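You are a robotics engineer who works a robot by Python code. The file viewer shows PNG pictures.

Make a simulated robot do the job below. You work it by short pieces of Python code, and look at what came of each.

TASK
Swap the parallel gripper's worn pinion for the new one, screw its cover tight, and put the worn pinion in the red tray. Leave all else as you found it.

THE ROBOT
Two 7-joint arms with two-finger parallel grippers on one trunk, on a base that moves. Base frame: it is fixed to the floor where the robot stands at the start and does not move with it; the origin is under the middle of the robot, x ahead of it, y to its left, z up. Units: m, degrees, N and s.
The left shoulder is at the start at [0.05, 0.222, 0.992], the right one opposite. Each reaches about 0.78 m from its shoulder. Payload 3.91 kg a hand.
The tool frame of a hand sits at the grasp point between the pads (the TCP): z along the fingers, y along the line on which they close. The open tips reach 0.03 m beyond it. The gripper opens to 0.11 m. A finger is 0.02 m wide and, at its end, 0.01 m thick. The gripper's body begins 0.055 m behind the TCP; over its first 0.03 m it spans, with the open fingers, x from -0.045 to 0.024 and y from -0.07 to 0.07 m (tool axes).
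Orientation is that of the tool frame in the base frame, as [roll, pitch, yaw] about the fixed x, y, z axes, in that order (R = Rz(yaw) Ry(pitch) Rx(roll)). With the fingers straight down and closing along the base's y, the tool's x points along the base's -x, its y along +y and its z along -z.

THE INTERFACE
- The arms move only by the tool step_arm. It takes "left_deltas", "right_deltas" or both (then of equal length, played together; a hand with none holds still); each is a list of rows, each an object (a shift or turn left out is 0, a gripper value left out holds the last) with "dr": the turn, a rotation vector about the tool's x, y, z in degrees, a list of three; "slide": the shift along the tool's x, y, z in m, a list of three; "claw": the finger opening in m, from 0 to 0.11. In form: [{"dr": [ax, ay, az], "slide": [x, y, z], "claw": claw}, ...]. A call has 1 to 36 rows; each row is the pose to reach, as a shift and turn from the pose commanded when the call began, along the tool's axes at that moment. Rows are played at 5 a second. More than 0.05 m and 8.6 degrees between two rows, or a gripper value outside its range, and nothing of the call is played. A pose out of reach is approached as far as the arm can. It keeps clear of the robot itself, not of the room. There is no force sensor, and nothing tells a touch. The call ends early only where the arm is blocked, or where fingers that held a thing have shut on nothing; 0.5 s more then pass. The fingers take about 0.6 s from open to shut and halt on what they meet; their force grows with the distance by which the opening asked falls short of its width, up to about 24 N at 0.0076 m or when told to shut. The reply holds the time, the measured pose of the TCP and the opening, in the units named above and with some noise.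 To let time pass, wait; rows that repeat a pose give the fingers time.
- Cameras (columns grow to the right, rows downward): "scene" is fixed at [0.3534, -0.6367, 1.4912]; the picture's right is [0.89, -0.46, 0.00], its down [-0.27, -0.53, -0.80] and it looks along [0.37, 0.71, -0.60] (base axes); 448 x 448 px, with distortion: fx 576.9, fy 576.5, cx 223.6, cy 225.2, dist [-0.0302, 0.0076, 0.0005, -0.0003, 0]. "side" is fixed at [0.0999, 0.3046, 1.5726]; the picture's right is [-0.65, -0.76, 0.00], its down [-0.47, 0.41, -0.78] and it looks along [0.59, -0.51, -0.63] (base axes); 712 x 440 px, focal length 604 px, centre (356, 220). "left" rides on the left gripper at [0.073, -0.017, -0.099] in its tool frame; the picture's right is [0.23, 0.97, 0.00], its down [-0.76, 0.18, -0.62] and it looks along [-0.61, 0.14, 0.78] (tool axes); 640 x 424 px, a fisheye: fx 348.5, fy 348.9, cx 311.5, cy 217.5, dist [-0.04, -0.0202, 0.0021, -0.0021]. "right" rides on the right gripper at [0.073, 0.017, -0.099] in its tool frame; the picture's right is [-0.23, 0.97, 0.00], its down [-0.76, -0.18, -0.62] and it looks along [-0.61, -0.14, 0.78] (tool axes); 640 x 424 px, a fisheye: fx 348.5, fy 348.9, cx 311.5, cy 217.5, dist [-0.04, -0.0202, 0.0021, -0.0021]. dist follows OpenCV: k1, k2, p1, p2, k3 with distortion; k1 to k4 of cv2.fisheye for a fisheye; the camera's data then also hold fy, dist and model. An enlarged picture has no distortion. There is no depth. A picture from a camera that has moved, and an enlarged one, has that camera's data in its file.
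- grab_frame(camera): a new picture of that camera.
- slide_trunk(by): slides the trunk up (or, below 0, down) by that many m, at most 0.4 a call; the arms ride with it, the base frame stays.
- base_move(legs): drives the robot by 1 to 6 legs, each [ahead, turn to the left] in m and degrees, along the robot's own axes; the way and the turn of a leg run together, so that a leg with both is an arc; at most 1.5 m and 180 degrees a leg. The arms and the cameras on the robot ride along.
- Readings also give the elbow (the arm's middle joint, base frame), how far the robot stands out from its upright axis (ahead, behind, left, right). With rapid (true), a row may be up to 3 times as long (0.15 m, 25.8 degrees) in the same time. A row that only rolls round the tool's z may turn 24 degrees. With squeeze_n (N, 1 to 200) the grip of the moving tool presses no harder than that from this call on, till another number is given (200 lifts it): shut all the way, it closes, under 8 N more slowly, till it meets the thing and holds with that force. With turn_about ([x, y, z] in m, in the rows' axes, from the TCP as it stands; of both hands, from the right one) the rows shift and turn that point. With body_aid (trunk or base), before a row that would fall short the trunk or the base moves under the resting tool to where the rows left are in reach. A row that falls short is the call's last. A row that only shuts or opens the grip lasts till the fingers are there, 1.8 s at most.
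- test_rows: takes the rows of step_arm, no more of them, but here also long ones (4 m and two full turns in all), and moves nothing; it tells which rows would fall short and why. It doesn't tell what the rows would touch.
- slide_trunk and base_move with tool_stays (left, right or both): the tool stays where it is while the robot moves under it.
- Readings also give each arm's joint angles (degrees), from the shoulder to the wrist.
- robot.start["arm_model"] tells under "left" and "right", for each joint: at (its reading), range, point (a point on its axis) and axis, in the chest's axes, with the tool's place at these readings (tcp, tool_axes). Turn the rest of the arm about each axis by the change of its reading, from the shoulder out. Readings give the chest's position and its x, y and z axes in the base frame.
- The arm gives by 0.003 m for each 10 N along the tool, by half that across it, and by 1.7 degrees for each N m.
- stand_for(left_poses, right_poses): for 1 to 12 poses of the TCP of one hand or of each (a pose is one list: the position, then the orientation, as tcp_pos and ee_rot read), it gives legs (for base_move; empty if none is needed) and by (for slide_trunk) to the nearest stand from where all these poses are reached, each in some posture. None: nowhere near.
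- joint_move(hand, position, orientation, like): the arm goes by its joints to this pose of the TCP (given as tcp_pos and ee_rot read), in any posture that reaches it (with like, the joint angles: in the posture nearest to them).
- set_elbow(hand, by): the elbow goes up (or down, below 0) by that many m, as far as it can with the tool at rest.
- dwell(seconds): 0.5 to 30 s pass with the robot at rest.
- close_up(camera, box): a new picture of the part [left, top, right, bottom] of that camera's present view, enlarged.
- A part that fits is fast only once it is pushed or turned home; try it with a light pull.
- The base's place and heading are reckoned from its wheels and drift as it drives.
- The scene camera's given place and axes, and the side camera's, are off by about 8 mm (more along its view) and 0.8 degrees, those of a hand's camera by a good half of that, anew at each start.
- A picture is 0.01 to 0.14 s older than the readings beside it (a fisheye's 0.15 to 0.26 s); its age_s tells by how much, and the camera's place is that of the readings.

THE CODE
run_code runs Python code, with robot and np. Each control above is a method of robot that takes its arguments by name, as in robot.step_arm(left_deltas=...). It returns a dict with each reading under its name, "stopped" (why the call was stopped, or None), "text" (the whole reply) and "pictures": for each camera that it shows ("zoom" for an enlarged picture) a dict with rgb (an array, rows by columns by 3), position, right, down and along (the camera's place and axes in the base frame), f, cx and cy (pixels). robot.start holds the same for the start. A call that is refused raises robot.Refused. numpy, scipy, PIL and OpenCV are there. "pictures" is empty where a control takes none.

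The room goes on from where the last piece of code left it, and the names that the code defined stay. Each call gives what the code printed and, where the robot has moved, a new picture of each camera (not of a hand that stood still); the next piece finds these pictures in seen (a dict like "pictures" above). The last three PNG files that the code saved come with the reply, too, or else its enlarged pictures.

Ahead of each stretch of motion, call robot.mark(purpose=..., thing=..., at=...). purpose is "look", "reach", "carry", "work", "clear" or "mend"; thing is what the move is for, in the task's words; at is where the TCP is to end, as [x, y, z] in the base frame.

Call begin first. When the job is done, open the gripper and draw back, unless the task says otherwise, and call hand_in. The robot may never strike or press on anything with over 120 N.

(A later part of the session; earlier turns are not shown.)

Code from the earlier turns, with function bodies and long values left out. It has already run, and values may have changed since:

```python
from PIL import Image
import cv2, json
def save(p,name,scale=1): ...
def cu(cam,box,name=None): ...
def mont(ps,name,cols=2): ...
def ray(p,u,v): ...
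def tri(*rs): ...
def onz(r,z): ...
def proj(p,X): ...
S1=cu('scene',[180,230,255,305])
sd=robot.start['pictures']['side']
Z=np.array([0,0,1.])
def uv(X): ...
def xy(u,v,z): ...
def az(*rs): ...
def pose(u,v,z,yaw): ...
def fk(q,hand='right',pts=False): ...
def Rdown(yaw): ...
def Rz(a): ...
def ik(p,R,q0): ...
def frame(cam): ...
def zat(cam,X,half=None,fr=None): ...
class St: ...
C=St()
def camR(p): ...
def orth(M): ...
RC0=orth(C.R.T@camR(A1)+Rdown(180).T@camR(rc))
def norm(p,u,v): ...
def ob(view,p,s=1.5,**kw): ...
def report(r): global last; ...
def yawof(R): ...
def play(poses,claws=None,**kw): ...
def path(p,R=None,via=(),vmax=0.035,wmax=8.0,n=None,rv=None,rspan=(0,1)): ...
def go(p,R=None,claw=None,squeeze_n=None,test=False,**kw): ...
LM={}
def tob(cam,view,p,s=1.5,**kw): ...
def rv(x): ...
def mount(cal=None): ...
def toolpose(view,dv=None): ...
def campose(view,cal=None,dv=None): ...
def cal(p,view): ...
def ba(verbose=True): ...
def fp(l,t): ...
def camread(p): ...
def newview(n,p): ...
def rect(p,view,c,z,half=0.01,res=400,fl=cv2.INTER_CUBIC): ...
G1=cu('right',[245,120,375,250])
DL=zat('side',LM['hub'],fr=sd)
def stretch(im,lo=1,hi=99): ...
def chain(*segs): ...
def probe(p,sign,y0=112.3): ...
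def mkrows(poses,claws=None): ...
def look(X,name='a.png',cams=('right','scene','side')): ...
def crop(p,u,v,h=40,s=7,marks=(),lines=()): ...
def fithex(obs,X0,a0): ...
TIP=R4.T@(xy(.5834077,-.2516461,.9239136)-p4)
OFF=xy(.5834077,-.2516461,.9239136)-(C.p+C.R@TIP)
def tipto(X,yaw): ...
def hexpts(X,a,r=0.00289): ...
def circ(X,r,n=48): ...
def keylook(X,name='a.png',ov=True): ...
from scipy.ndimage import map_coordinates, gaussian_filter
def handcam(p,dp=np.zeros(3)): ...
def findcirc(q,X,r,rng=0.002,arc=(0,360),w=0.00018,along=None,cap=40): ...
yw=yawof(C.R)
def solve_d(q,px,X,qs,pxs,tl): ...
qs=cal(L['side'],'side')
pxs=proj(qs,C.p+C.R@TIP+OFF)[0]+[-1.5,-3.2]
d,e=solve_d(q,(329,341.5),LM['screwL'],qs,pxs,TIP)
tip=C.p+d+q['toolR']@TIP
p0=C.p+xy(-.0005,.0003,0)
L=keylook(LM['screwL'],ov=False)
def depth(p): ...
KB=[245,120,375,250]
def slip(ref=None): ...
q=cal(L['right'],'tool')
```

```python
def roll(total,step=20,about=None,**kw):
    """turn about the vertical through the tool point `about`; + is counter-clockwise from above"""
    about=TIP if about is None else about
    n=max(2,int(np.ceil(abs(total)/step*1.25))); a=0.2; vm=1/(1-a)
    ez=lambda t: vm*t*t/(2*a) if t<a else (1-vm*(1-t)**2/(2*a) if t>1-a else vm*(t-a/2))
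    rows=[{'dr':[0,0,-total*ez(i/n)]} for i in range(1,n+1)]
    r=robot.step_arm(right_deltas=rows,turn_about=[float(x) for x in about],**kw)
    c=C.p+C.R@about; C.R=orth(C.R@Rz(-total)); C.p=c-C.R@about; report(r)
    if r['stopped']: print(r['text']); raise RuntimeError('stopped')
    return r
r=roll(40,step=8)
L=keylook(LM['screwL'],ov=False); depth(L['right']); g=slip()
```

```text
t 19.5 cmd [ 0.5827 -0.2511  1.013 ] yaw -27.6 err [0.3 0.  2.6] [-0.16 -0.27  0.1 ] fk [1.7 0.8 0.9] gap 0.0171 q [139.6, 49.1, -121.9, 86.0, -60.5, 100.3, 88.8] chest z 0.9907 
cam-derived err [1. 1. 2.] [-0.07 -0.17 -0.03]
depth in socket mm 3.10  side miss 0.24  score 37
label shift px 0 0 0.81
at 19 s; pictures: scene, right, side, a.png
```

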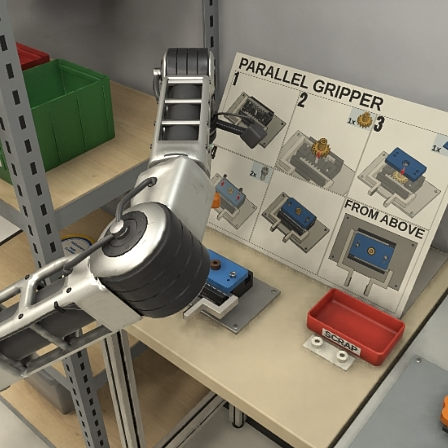

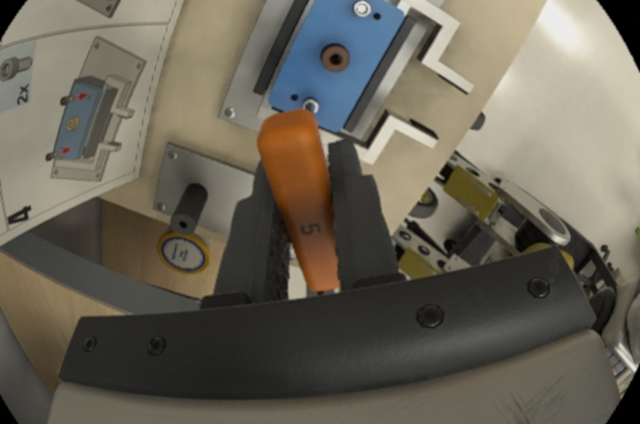

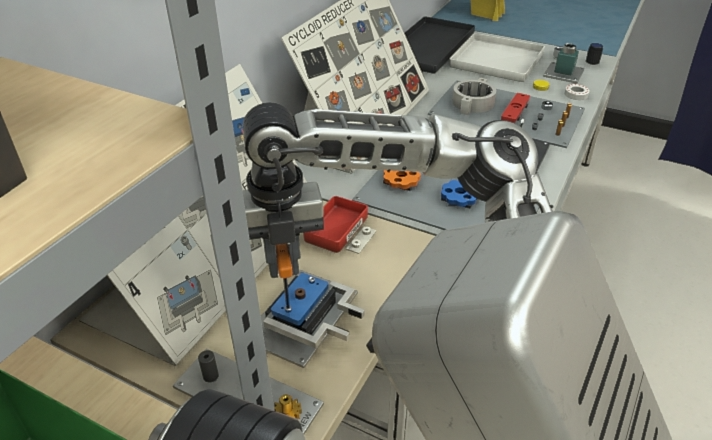

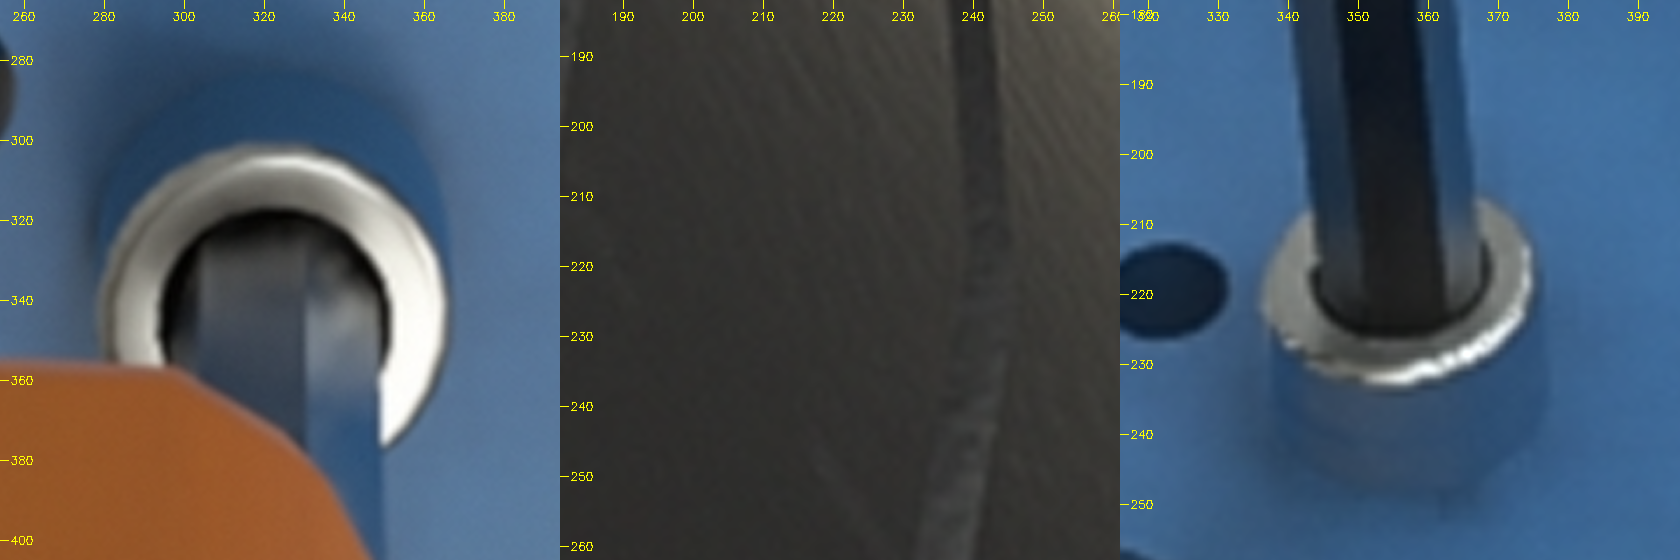

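```python
r=roll(240,step=22)
L=keylook(LM['screwL'],ov=False); depth(L['right']); g=slip()
def rise(p,n,cam='side',guess=0.0):
    q=cal(p,cam); a=np.degrees(np.arctan2(*(q['position']-LM[n])[1::-1]))
    c,s=findcirc(q,LM[n]+[0,0,guess],0.0049,rng=0.0015,arc=(a-115,a+115),along=Z,w=0.0003,cap=80); return (c-LM[n])[2],s
print(rise(DL,'screwL'),rise(L['side'],'screwL',guess=0.0006))
```

```text
t 22.5 cmd [ 0.5822 -0.251   1.013 ] yaw -147.6 err [1.  0.8 2.4] [-0.18 -0.13 -0.1 ] fk [2.3 0.5 1.8] gap 0.0171 q [125.5, 52.4, -100.4, 85.8, -69.7, 109.4, -146.9] chest z 0.9912 
cam-derived err [0.5 0.6 2.2] [-0.3  -0.13 -0.09]
depth in socket mm 3.84  side miss 0.15  score 36
label shift px 0 0 0.86
(np.float64(-0.00016249999999995435), np.float64(55.82939652601365)) (np.float64(0.0005562500000000359), np.float64(57.434042828229444))
at 23 s; pictures: scene, right, side, a.png
```

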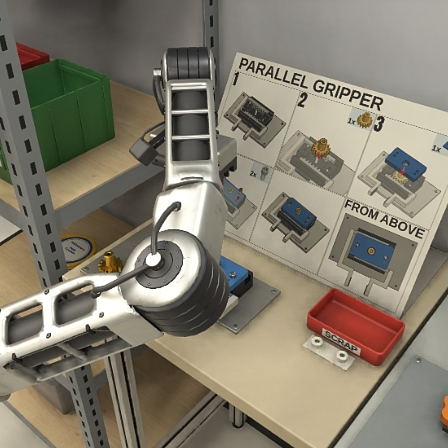

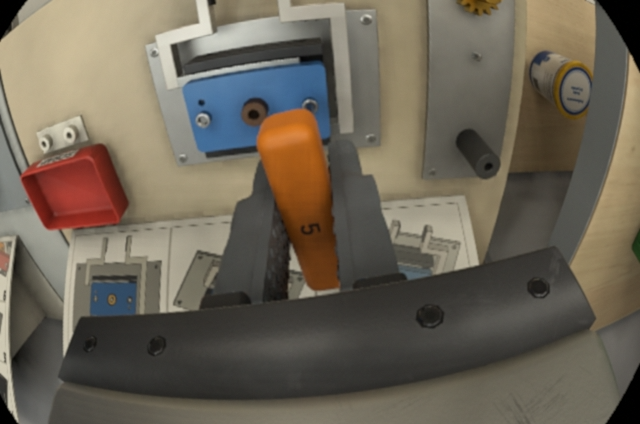

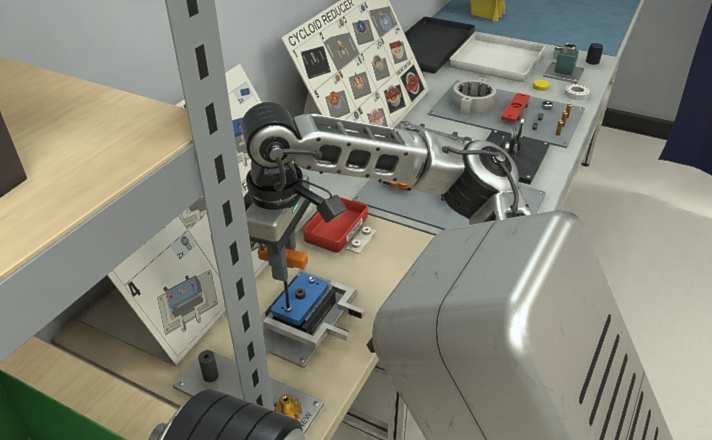

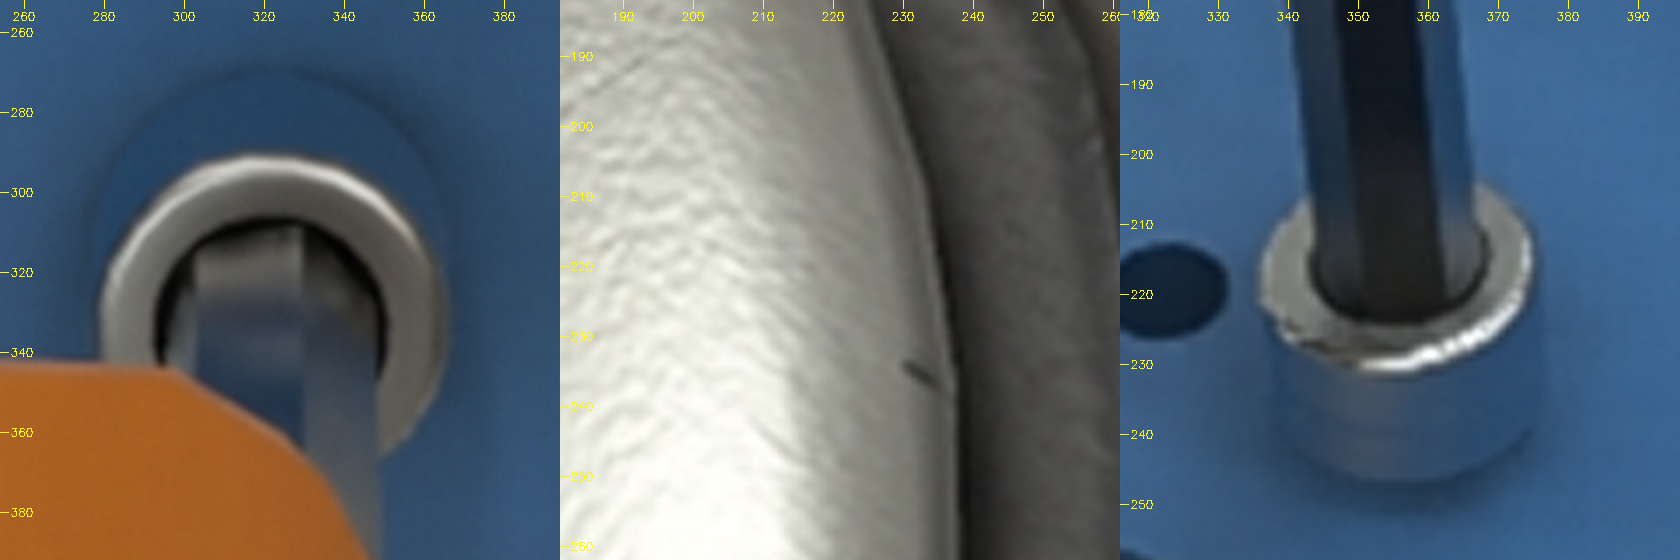

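```python
M1=cu('right',[20,85,126,191]);M2=cu('right',[165,65,271,171]);M3=cu('right',[340,5,510,190]); newview('v5',M1)
mont([M1,M2,M3],'b.png',3)
def keyside(p,cam,tip,yaw):
    q=cal(p,cam); d=q['position']-tip; d[2]=0; d/=np.linalg.norm(d); n=np.cross(Z,d)
    im=gaussian_filter(np.asarray(p['rgb']).astype(float),(0.5,0.5,0))
    Vx=hexpts(np.zeros(3),yaw+30)[:6]; lat=Vx@n
    sel=[lat.min(),lat.max()]+[l for l,v in zip(lat,Vx) if v@d>0 and abs(l)<lat.max()-0.0006]
    g=np.arange(-0.006,0.006,0.00002); hs=np.linspace(0.005,0.022,30)
    px=proj(q,(tip+g[:,None,None]*n+hs[None,:,None]*Z).reshape(-1,3))
    pr=np.stack([map_coordinates(im[...,k],[px[:,1],px[:,0]],order=1) for k in range(3)],-1).reshape(len(g),-1,3).mean(1)
    gr=np.sqrt(np.linalg.norm(gaussian_filter(pr,(6,0),order=(1,0)),axis=1))
    sh=np.arange(-0.0016,0.0016,0.00002); s=sum(np.interp(sh+l,g,gr) for l in sel)
    return n,sh[s.argmax()]
def hover(X,L):
    """returns tip - X from hand and side pictures"""
    q=handcam(L['right']); yw=yawof(C.R); tip=C.p+q['toolR']@TIP
    c,s=findcirc(q,X,0.00485,rng=0.0025,arc=(yw-13-115,yw-13+115))
    o,d=ray(q,*proj(q,c)[0]); n,sh=keyside(L['side'],'side',tip,yw)
    A=np.vstack([(np.eye(3)-np.outer(d,d))/0.0001,n/0.00012,Z/0.0006]); b=np.r_[(np.eye(3)-np.outer(d,d))@(X-o)/0.0001,sh/0.00012,0.0005/0.0006]
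    dp=np.linalg.lstsq(A,b,rcond=None)[0]; e=tip+dp-X
    print('hover: tool shift',(uv(dp)*1000).round(2),'tip-head',(uv(e)*1000).round(2),'res',(A@dp-b).round(1),'score %.0f'%s)
    return e,dp
r=play([(C.p+[0,0,z],C.R) for z in (0.002,0.005,0.007)])
r=roll(-300,step=23.5)
X=LM['screwL']+[0,0,0.00078]
L=keylook(X,ov=False); e,dp=hover(X,L)
```

```text
cam-derived err [0.5 0.6 2.2] [-0.3  -0.13 -0.09]
t 23.6 cmd [ 0.5822 -0.251   1.02  ] yaw -147.6 err [ 2.3 -0.8  1. ] [-0.18 -0.13 -0.1 ] fk [ 1.9 -0.1 -0.6] gap 0.0171 q [127.5, 51.8, -102.6, 85.1, -68.5, 109.1, -147.5] chest z 0.9909 
t 27.0 cmd [ 0.5824 -0.2512  1.02  ] yaw -87.6 err [0.9 0.1 0.2] [-0.19 -0.25  0.3 ] fk [ 0.8  0.  -0.8] gap 0.0171 q [145.3, 46.3, -130.5, 85.6, -55.9, 97.1, 145.9] chest z 0.9911 
cam-derived err [ 0.8 -0.4 -1.2] [-0.13 -0.21  0.27]
hover: tool shift [-0.5  -0.56 -0.69] tip-head [-0.72 -0.35  1.26] res [ 0.5  0.8  0.3  1.2 -2. ] score 39
at 27 s; pictures: scene, right, side, b.png, a.png
```

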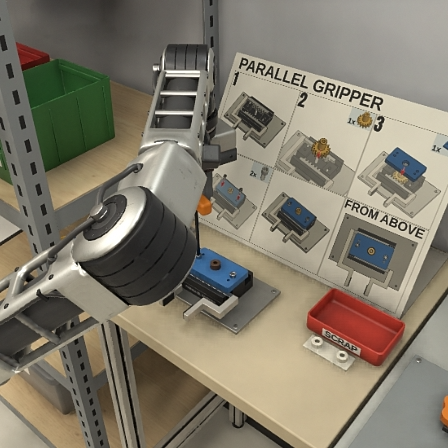

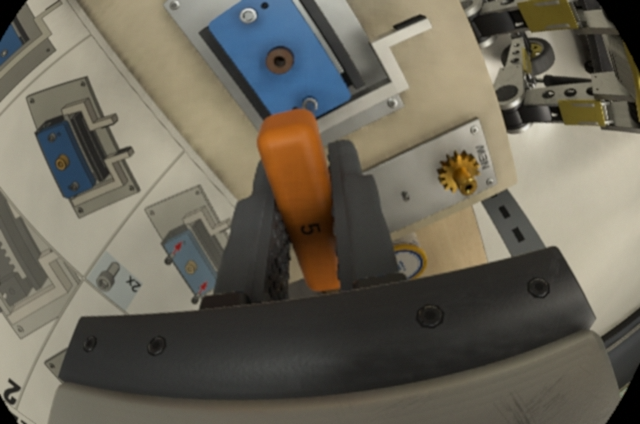

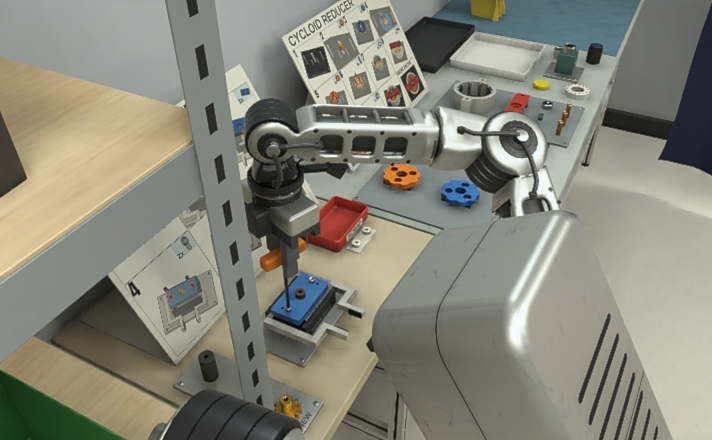

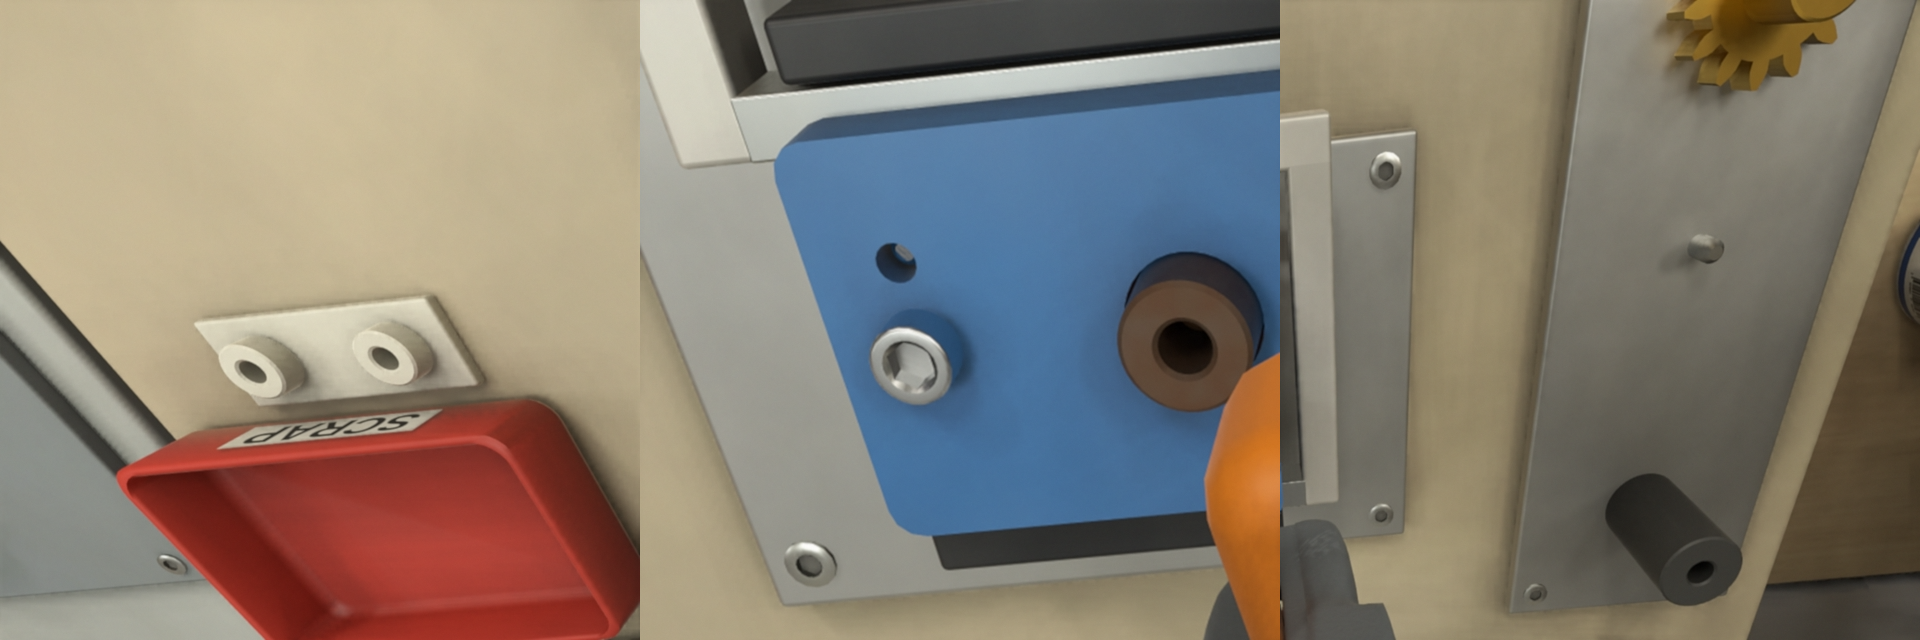

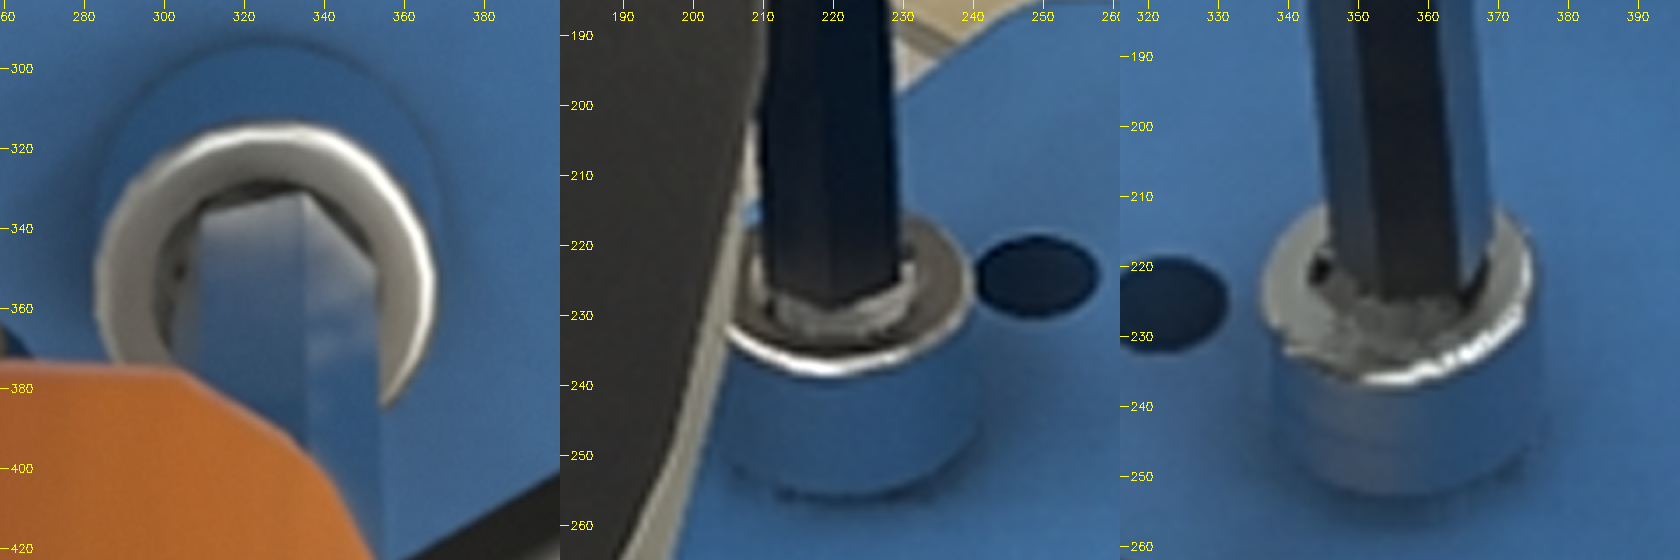

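```python
ob('v5',M1,holdR=(252,372),holdL=(384,359)); ob('v5',M2,screwR=(271,366),dowR=(256,262),hub=(545,347),baseFR=(170,565))
ob('v5',M3,baseNL=(106,171),baseFL=(101,515),nFR=(256,594),keyhole=(420,572))
def insert(e,dyaw,k=0.5,extra=0.0006):
    tip=C.p+C.R@TIP; R=Rz(dyaw)@C.R; p0=tip-k*np.array([e[0],e[1],0])-R@TIP
    zend=X[2]-0.0037-extra+TIP[2]
    zs=C.p[2]+(zend-C.p[2])*np.array([0.08,0.3,0.6,0.85,1])
    return play([(np.array([p0[0],p0[1],z]),R) for z in zs])
r=insert(e,-2.5)
L=look(X,None,cams=('right',)); dd=depth(L['right'])
if dd>0.0024:
    r=roll(302.5,step=23.5); turned=580
    L=keylook(X,ov=False); depth(L['right']); g=slip(); print(rise(L['side'],'screwL',guess=0.0014))
else: L=keylook(X,ov=False)
```

```text
t 28.2 cmd [ 0.5827 -0.251   1.0138] yaw -90.1 err [0.4 0.3 1.7] [-0.11 -0.28  0.2 ] fk [0.7 0.2 0.2] gap 0.0171 q [145.1, 46.5, -130.9, 86.3, -56.1, 96.3, 148.6] chest z 0.9911 
depth in socket mm 3.90  side miss 0.40  score 39
t 31.9 cmd [ 0.5825 -0.2508  1.0138] yaw -147.6 err [0.3 0.9 2.2] [-0.2  -0.04 -0.3 ] fk [0.8 0.  0.8] gap 0.0171 q [126.2, 52.3, -101.4, 85.9, -69.2, 109.1, -146.9] chest z 0.9909 
cam-derived err [0.5 1.2 3. ] [-0.33 -0.06 -0.13]
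depth in socket mm 5.29  side miss 0.21  score 37
label shift px 1 0 0.85
(np.float64(0.0014687499999999076), np.float64(52.2876287331058))
at 32 s; pictures: scene, right, side, a.png
```

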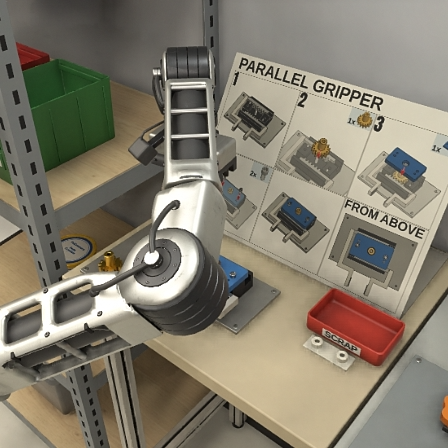

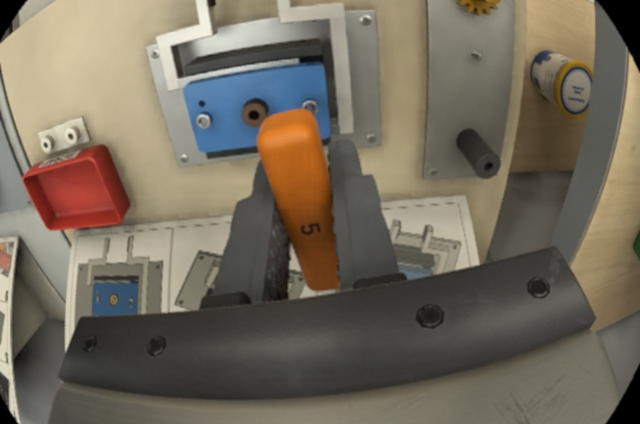

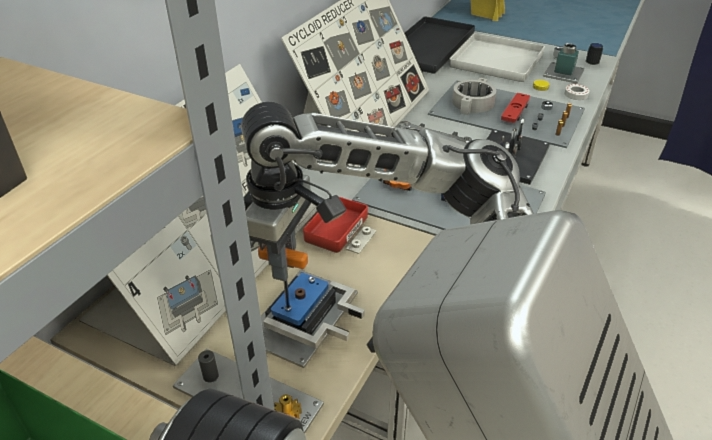

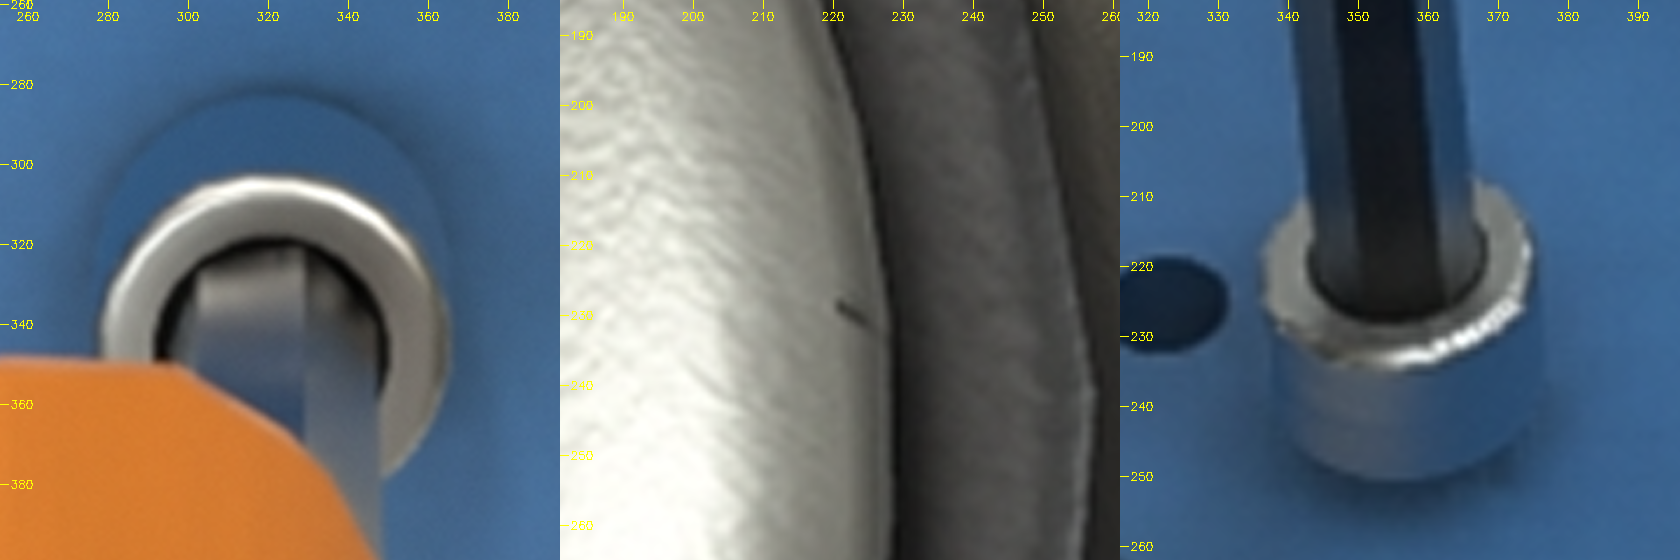

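```python
def blu(q):
    im=np.asarray(q['rgb']).astype(float); b=(im[...,2]-im[...,0])/(im[...,2]+im[...,0]+20)*100
    o=dict(q); o['rgb']=np.repeat(b[...,None],3,2); return o
def depth(p):
    q=handcam(p); yw=yawof(C.R); tip=C.p+q['toolR']@TIP
    c,s=findcirc(blu(q),tip+[0,0,0.002],0.0049,arc=(yw-13-100,yw-13+100))
    o,d=ray(q,*proj(q,c)[0]); X,e=tri((o,d),(tip,q['toolR'][:,2]))
    print('depth in socket mm %.2f  side miss %.2f  score %.0f'%((X-tip)[2]*1000,2*e*1000,s)); return (X-tip)[2]
def hover(X,L):
    q=handcam(L['right']); yw=yawof(C.R); tip=C.p+q['toolR']@TIP
    c,s=findcirc(blu(q),X,0.0049,rng=0.0025,arc=(yw-13-110,yw-13+110))
    o,d=ray(q,*proj(q,c)[0]); n,sh=keyside(L['side'],'side',tip,yw)
    A=np.vstack([(np.eye(3)-np.outer(d,d))/0.0001,n/0.00012,Z/0.001]); b=np.r_[(np.eye(3)-np.outer(d,d))@(X-o)/0.0001,sh/0.00012,0]
    dp=np.linalg.lstsq(A,b,rcond=None)[0]; e=tip+dp-X
    print('hover: tool shift',(uv(dp)*1000).round(2),'tip-head',(uv(e)*1000).round(2),'res',(A@dp-b).round(1),'score %.0f'%s)
    return e,dp
depth(L['right'])
def unstroke(n,r0=-0.00016,amount=300):
    global X,L,turned
    X=LM[n]+[0,0,turned/360*0.001]
    play([(C.p+[0,0,z],C.R) for z in (0.002,0.006,0.0082)])
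    roll(-302.5,step=23.5)
    L=look(X,None,cams=('right','side')); e,dp=hover(X,L)
    if np.hypot(e[0],e[1])>0.002: L=keylook(X,ov=False); return False
    insert(e,0,extra=0.0003)
    L=look(X,None,cams=('right',)); dd=depth(L['right'])
    if dd<0.0022: L=keylook(X,ov=False); return False
    roll(amount+2.5,step=23.5); turned+=amount
    L=keylook(X,ov=False); depth(L['right']); slip()
    h=rise(L['side'],n,guess=turned/360*0.001-0.0006)[0]-r0; print('TURNED',turned,'rise %.2f expected %.2f'%(h*1000,turned/360))
    return abs(h*1000-turned/360)<0.2
ok=unstroke('screwL'); print(ok)
```

```text
depth in socket mm 5.20  side miss 0.23  score 32
t 32.7 cmd [ 0.5825 -0.2508  1.022 ] yaw -147.6 err [1.1 1.4 0.3] [-0.08 -0.12 -0.2 ] fk [ 1.5  0.6 -0.4] gap 0.0171 q [126.6, 51.8, -100.9, 84.9, -69.0, 109.8, -147.1] chest z 0.9909 
t 36.3 cmd [ 0.5827 -0.251   1.022 ] yaw -90.1 err [ 0.6  1.  -1.5] [-0.07 -0.19  0.3 ] fk [ 1.3  1.3 -1.7] gap 0.0171 q [145.1, 45.9, -130.3, 85.1, -55.7, 97.3, 148.4] chest z 0.9908 
hover: tool shift [ 0.43  0.72 -2.44] tip-head [0.57 1.23 0.63] res [ 0.4  0.6  0.2  0.9 -2.4] score 33
t 37.5 cmd [ 0.5825 -0.2516  1.0149] yaw -90.1 err [1.2 0.4 2. ] [-0.11 -0.28  0.4 ] fk [0.8 0.3 0.5] gap 0.0171 q [145.1, 46.7, -130.5, 86.2, -56.2, 96.6, 148.6] chest z 0.9908 
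depth in socket mm 3.62  side miss 0.36  score 33
t 41.3 cmd [ 0.5823 -0.2514  1.0149] yaw -147.6 err [0.9 0.5 2.1] [0.1  0.02 0.4 ] fk [1.4 0.4 1. ] gap 0.0171 q [126.0, 52.4, -100.8, 85.7, -69.3, 109.3, -147.6] chest z 0.9905 
cam-derived err [1.  0.9 0.9] [-0.04 -0.18  0.49]
depth in socket mm 4.83  side miss 0.05  score 32
label shift px 0 0 0.85
TURNED 880 rise 2.47 expected 2.44
True
at 41 s; pictures: scene, side, a.png
```

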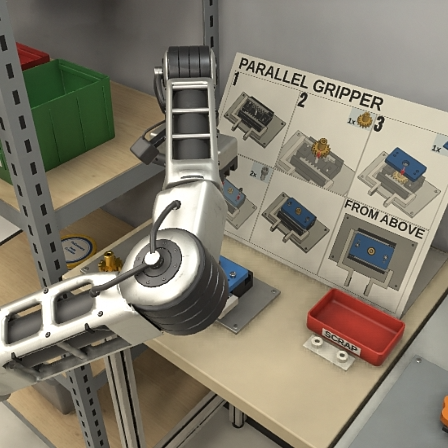

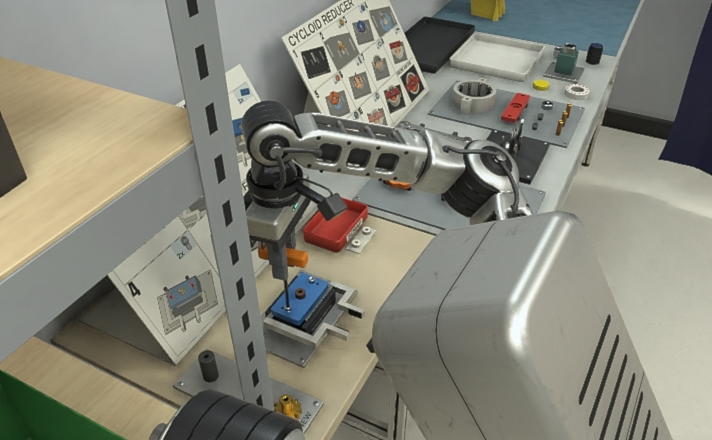

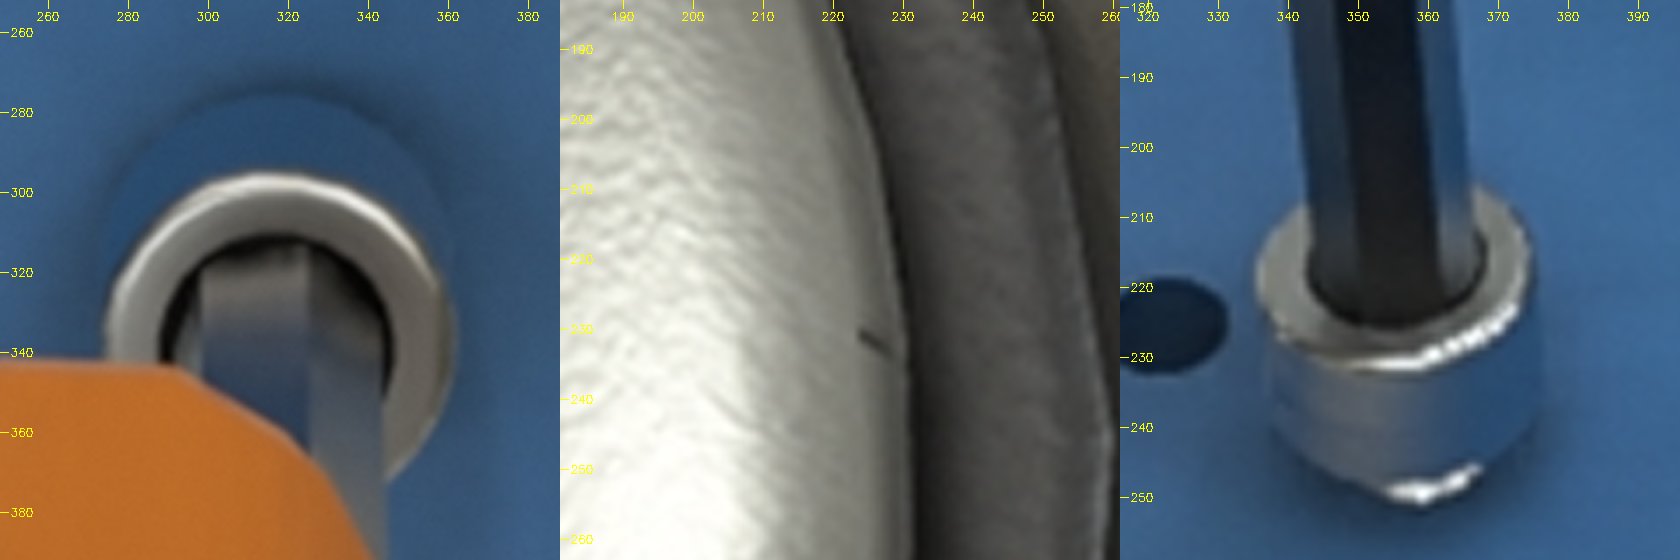

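```python
def findtip(p,T0=None):
    T0=TIP if T0 is None else T0
    q=cal(p,'tool'); im=gaussian_filter(np.asarray(p['rgb']).astype(float),(0.7,0.7,0))
    H=hexpts(np.zeros(3),-90)[:4]  # -90,-30,30,90
    pts=[];nn=[]
    for a,b in ((H[1],H[2]),(H[2],H[3])):
        m=(a+b)/2; m/=np.linalg.norm(m)
        for t in np.linspace(0.08,0.92,14): pts.append(a+(b-a)*t); nn.append(m)
    for a in H[1:]:
        for z in np.linspace(0.001,0.009,8): pts.append(a-[0,0,z]); nn.append(np.array([-0.226,0.974,0]))
    pts=np.array(pts);nn=np.array(nn)
    g=np.arange(-0.0015,0.00151,0.00004); cs=T0+np.array([[a,b,0] for a in g for b in g[20:-20]]); o=[]
    for s in (-1,1):
        px=proj(q,(cs[:,None]+(pts+s*0.00014*nn)[None]).reshape(-1,3))
        o.append(np.stack([map_coordinates(im[...,k],[px[:,1],px[:,0]],order=1) for k in range(3)],-1).reshape(len(cs),-1,3))
    s=np.tanh(np.linalg.norm(o[0]-o[1],axis=2)/30).mean(1); return cs[s.argmax()],s.max()
def hover(X,L,upd=True):
    global TIP
    T,st=findtip(L['right']); print('tip in tool',(T*1000).round(2),round(st,2))
    if upd: TIP=T
    q=handcam(L['right']); yw=yawof(C.R); tip=C.p+q['toolR']@T
    c,s=findcirc(blu(q),X,0.0049,rng=0.0025,arc=(yw-13-110,yw-13+110))
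    o,d=ray(q,*proj(q,c)[0]); n,sh=keyside(L['side'],'side',tip,yw)
    A=np.vstack([(np.eye(3)-np.outer(d,d))/0.0001,n/0.00015,Z/0.0007]); b=np.r_[(np.eye(3)-np.outer(d,d))@(X-o)/0.0001,sh/0.00015,0]
    dp=np.linalg.lstsq(A,b,rcond=None)[0]; e=tip+dp-X
    print('hover: tool shift',(uv(dp)*1000).round(2),'tip-head',(uv(e)*1000).round(2),'res',(A@dp-b).round(1),'score %.0f'%s)
    qt=cal(L['right'],'tool'); qs=cal(L['side'],'side')
    mont([crop(L['right'],*proj(qt,T)[0],70,4,lines=[proj(qt,hexpts(T,30)),proj(q,circ(c,0.0049))]),crop(L['side'],*proj(qs,X)[0],40,7,lines=[proj(qs,hexpts(tip+dp,yw+30))])],'h.png',2)
    return e,dp
ok=unstroke('screwL'); print(ok)
```

```text
t 42.3 cmd [ 0.5823 -0.2514  1.0231] yaw -147.6 err [ 0.2  0.9 -0. ] [ 0.02 -0.1   0.2 ] fk [ 0.9  0.  -0.6] gap 0.0171 q [126.5, 51.9, -100.5, 84.7, -68.9, 110.3, -147.5] chest z 0.9905 
t 46.1 cmd [ 0.5825 -0.2516  1.0231] yaw -90.1 err [ 1.5 -0.1 -0.2] [-0.13 -0.06  0.2 ] fk [ 2.6  0.2 -1. ] gap 0.0171 q [145.7, 45.5, -131.3, 84.5, -55.1, 97.2, 147.8] chest z 0.9907 
tip in tool [ -1.02  -0.33 106.25] 0.77
hover: tool shift [ 0.68 -0.24  0.13] tip-head [0.75 0.09 3.5 ] res [-0.  -0.1 -0.  -0.1  0.2] score 33
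t 47.3 cmd [ 0.5821 -0.2517  1.0157] yaw -90.1 err [1.6 0.7 1.1] [ 0.02 -0.22  0.1 ] fk [ 1.5 -0.2 -0. ] gap 0.0171 q [145.6, 46.3, -131.5, 85.9, -55.6, 96.3, 148.4] chest z 0.9907 
depth in socket mm 3.05  side miss 0.01  score 32
t 51.0 cmd [ 0.5817 -0.2507  1.0157] yaw -147.6 err [0.8 0.7 1.9] [-0.04 -0.31  0.1 ] fk [ 1.8 -0.2  1. ] gap 0.0171 q [126.0, 52.6, -100.8, 86.0, -69.3, 109.2, -147.1] chest z 0.992 
cam-derived err [ 1.2 -0.1  2.3] [-0.13 -0.31  0.01]
depth in socket mm 3.15  side miss 0.15  score 32
label shift px 1 0 0.85
TURNED 1180 rise 3.19 expected 3.28
True
at 51 s; pictures: scene, side, h.png, a.png
```

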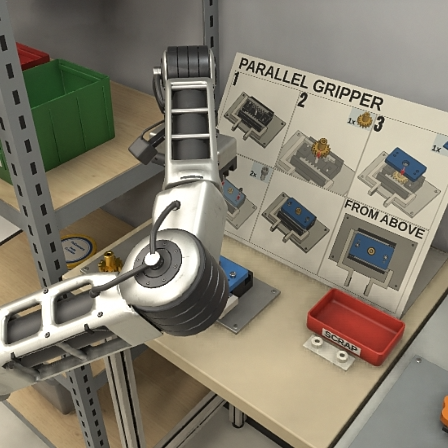

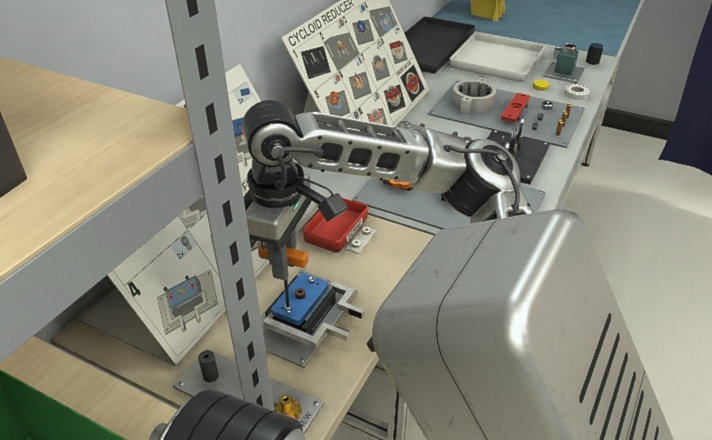

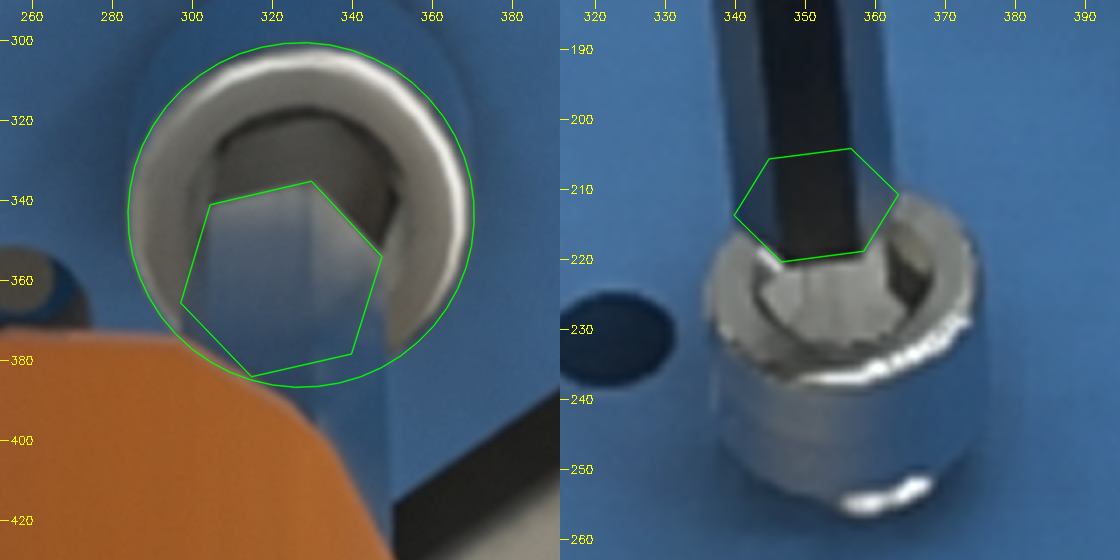

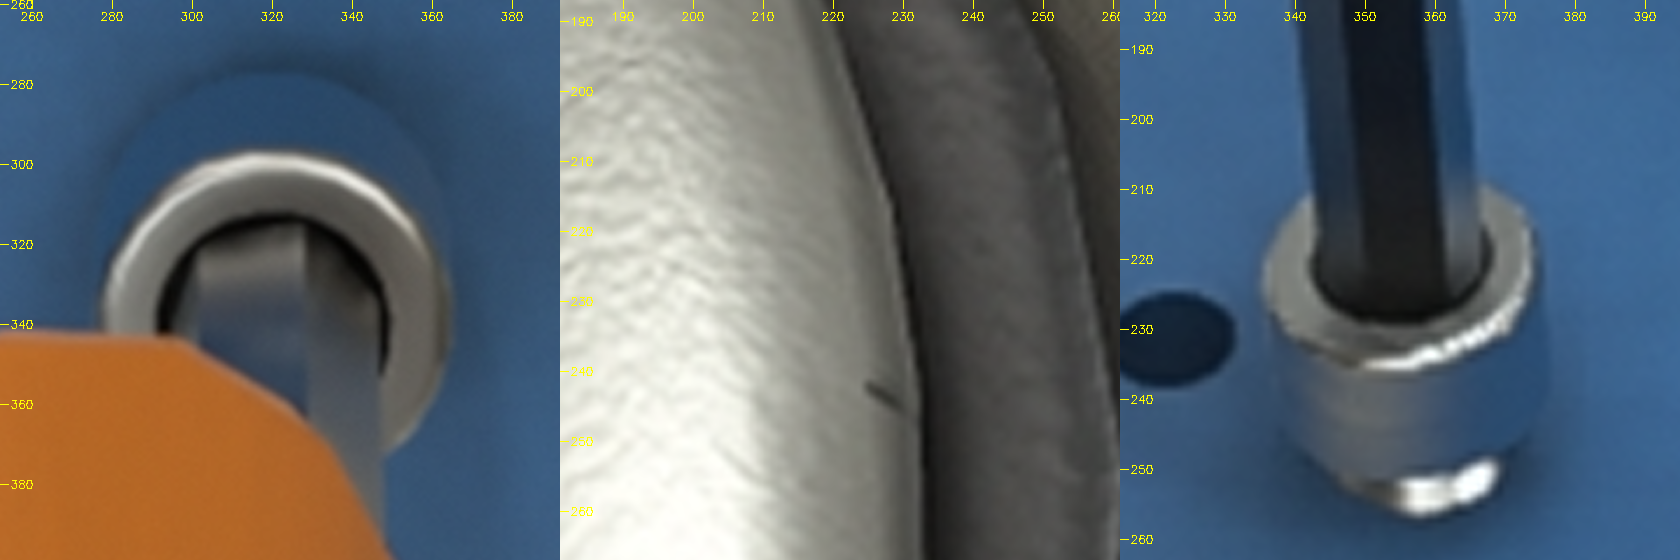

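```python
for i in range(4):
    p=zat('side',X+[0.002*i,0,0],fr=cal(sd,'side')); q=cal(p,'side'); n='screwL'
    a=np.degrees(np.arctan2(*(q['position']-LM[n])[1::-1]))
    c,s=findcirc(q,LM[n]+[0,0,0.0031],0.0049,rng=0.0012,arc=(a-125,a+125),w=0.0003,cap=80)
    print(rise(p,'screwL',guess=0.003)[0]*1000+0.16, uv(c-LM[n])*1000)
ic=cu('scene',[222,150,296,224])
print(uv(onz(ray(cal(S1,'scene'),23,193),0.90535)))
def zat_px(q,X,px):
    o,d=ray(q,*px); return tri((o,d),(X,Z))[0][2]
q=cal(S1,'scene'); Xc=onz(ray(q,290,348),0.90535); print(uv(Xc),zat_px(q,Xc,(290,376)))
mont([crop(ic,232,135,50,6),crop(ic,100,240,100,3),crop(S1,300,370,60,5)],'a.png',3)
```

```text
3.1850000000000556 [0.0431 0.1066 3.1   ]
3.1850000000000556 [0.0562 0.1391 3.1   ]
3.160000000000003 [0.0487 0.1205 3.1   ]
3.2099999999999973 [0.0227 0.1095 3.1   ]
[ 0.5601 -0.2414  0.9053]
[ 0.5594 -0.3311  0.9053] 0.8960268164243669
at 51 s; pictures: a.png
```

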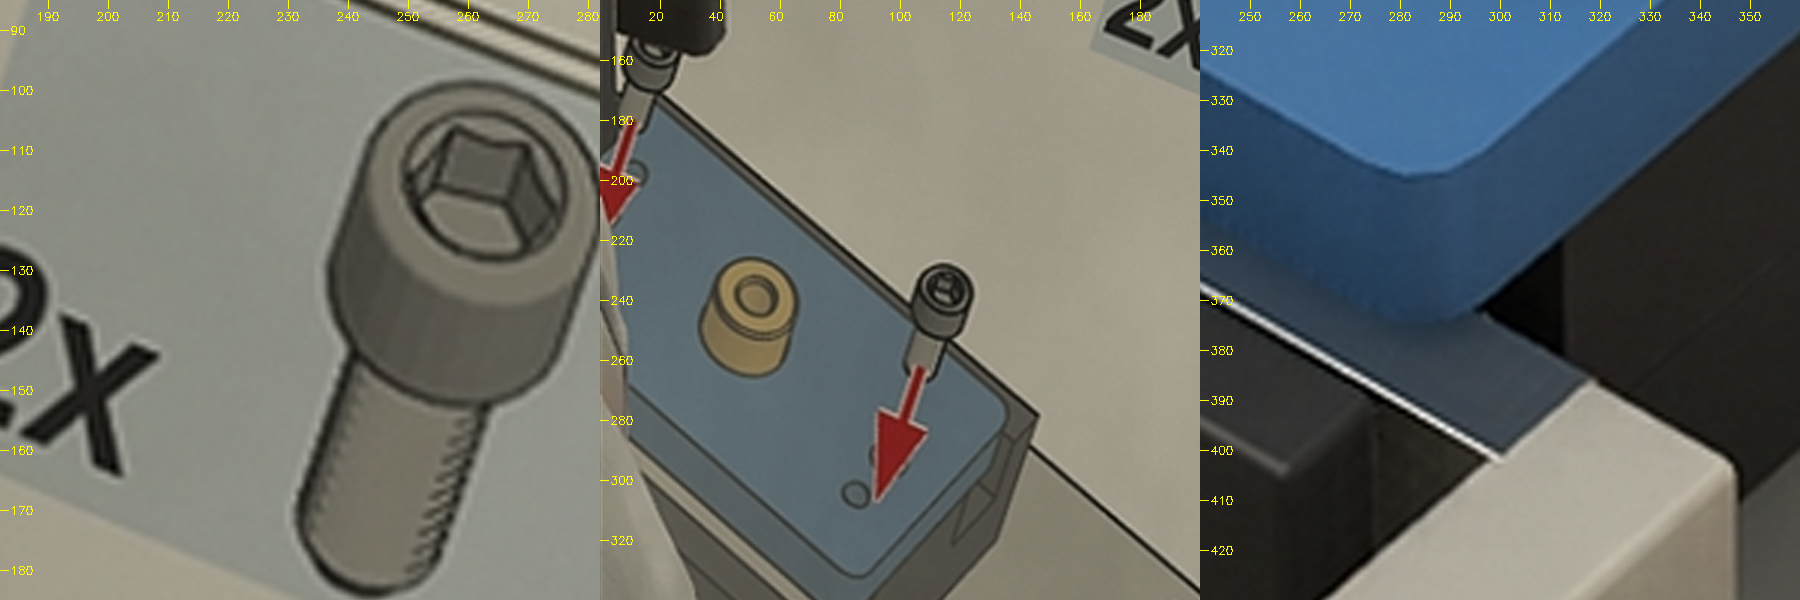

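```python
ok=unstroke('screwL'); print(ok); print(rise(L['side'],'screwL',guess=0.003)[0]*1000+0.16)
```

```text
t 51.8 cmd [ 0.5817 -0.2507  1.0239] yaw -147.6 err [ 2.   1.1 -1.1] [-0.08 -0.12 -0.1 ] fk [ 2.1 -0.7 -1.3] gap 0.0171 q [126.4, 52.1, -100.5, 85.0, -69.1, 110.1, -147.2] chest z 0.992 
t 55.5 cmd [ 0.5821 -0.2517  1.0239] yaw -90.1 err [ 1.6 -0.6 -1.2] [0.13 0.06 0.4 ] fk [0.8 0.  0.1] gap 0.0171 q [144.2, 46.6, -128.5, 84.6, -56.4, 98.6, 148.6] chest z 0.9925 
tip in tool [ -1.    -0.47 106.25] 0.8
hover: tool shift [ 0.05 -0.62 -0.38] tip-head [-0.21  0.05  2.99] res [ 0.1  0.2  0.1  0.3 -0.5] score 33
t 56.6 cmd [ 0.5822 -0.2517  1.0166] yaw -90.1 err [1.1 0.8 1.9] [-0.  -0.   0.4] fk [0.3 0.4 2.1] gap 0.0171 q [143.9, 47.1, -128.6, 85.6, -56.9, 97.8, 148.9] chest z 0.9926 
depth in socket mm 3.19  side miss 0.09  score 32
t 60.3 cmd [ 0.5819 -0.2507  1.0166] yaw -147.6 err [0.5 0.8 1.9] [ 0.13 -0.18  0.  ] fk [0.3 0.2 2.4] gap 0.0171 q [124.4, 52.6, -98.1, 85.7, -70.2, 110.4, -146.6] chest z 0.9921 
cam-derived err [1.4 1.  1.9] [ 0.11 -0.26  0.02]
depth in socket mm 3.20  side miss 0.02  score 31
label shift px 1 0 0.85
TURNED 1480 rise 3.51 expected 4.11
False
3.5099999999999643
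at 60 s; pictures: scene, side, h.png, a.png
```

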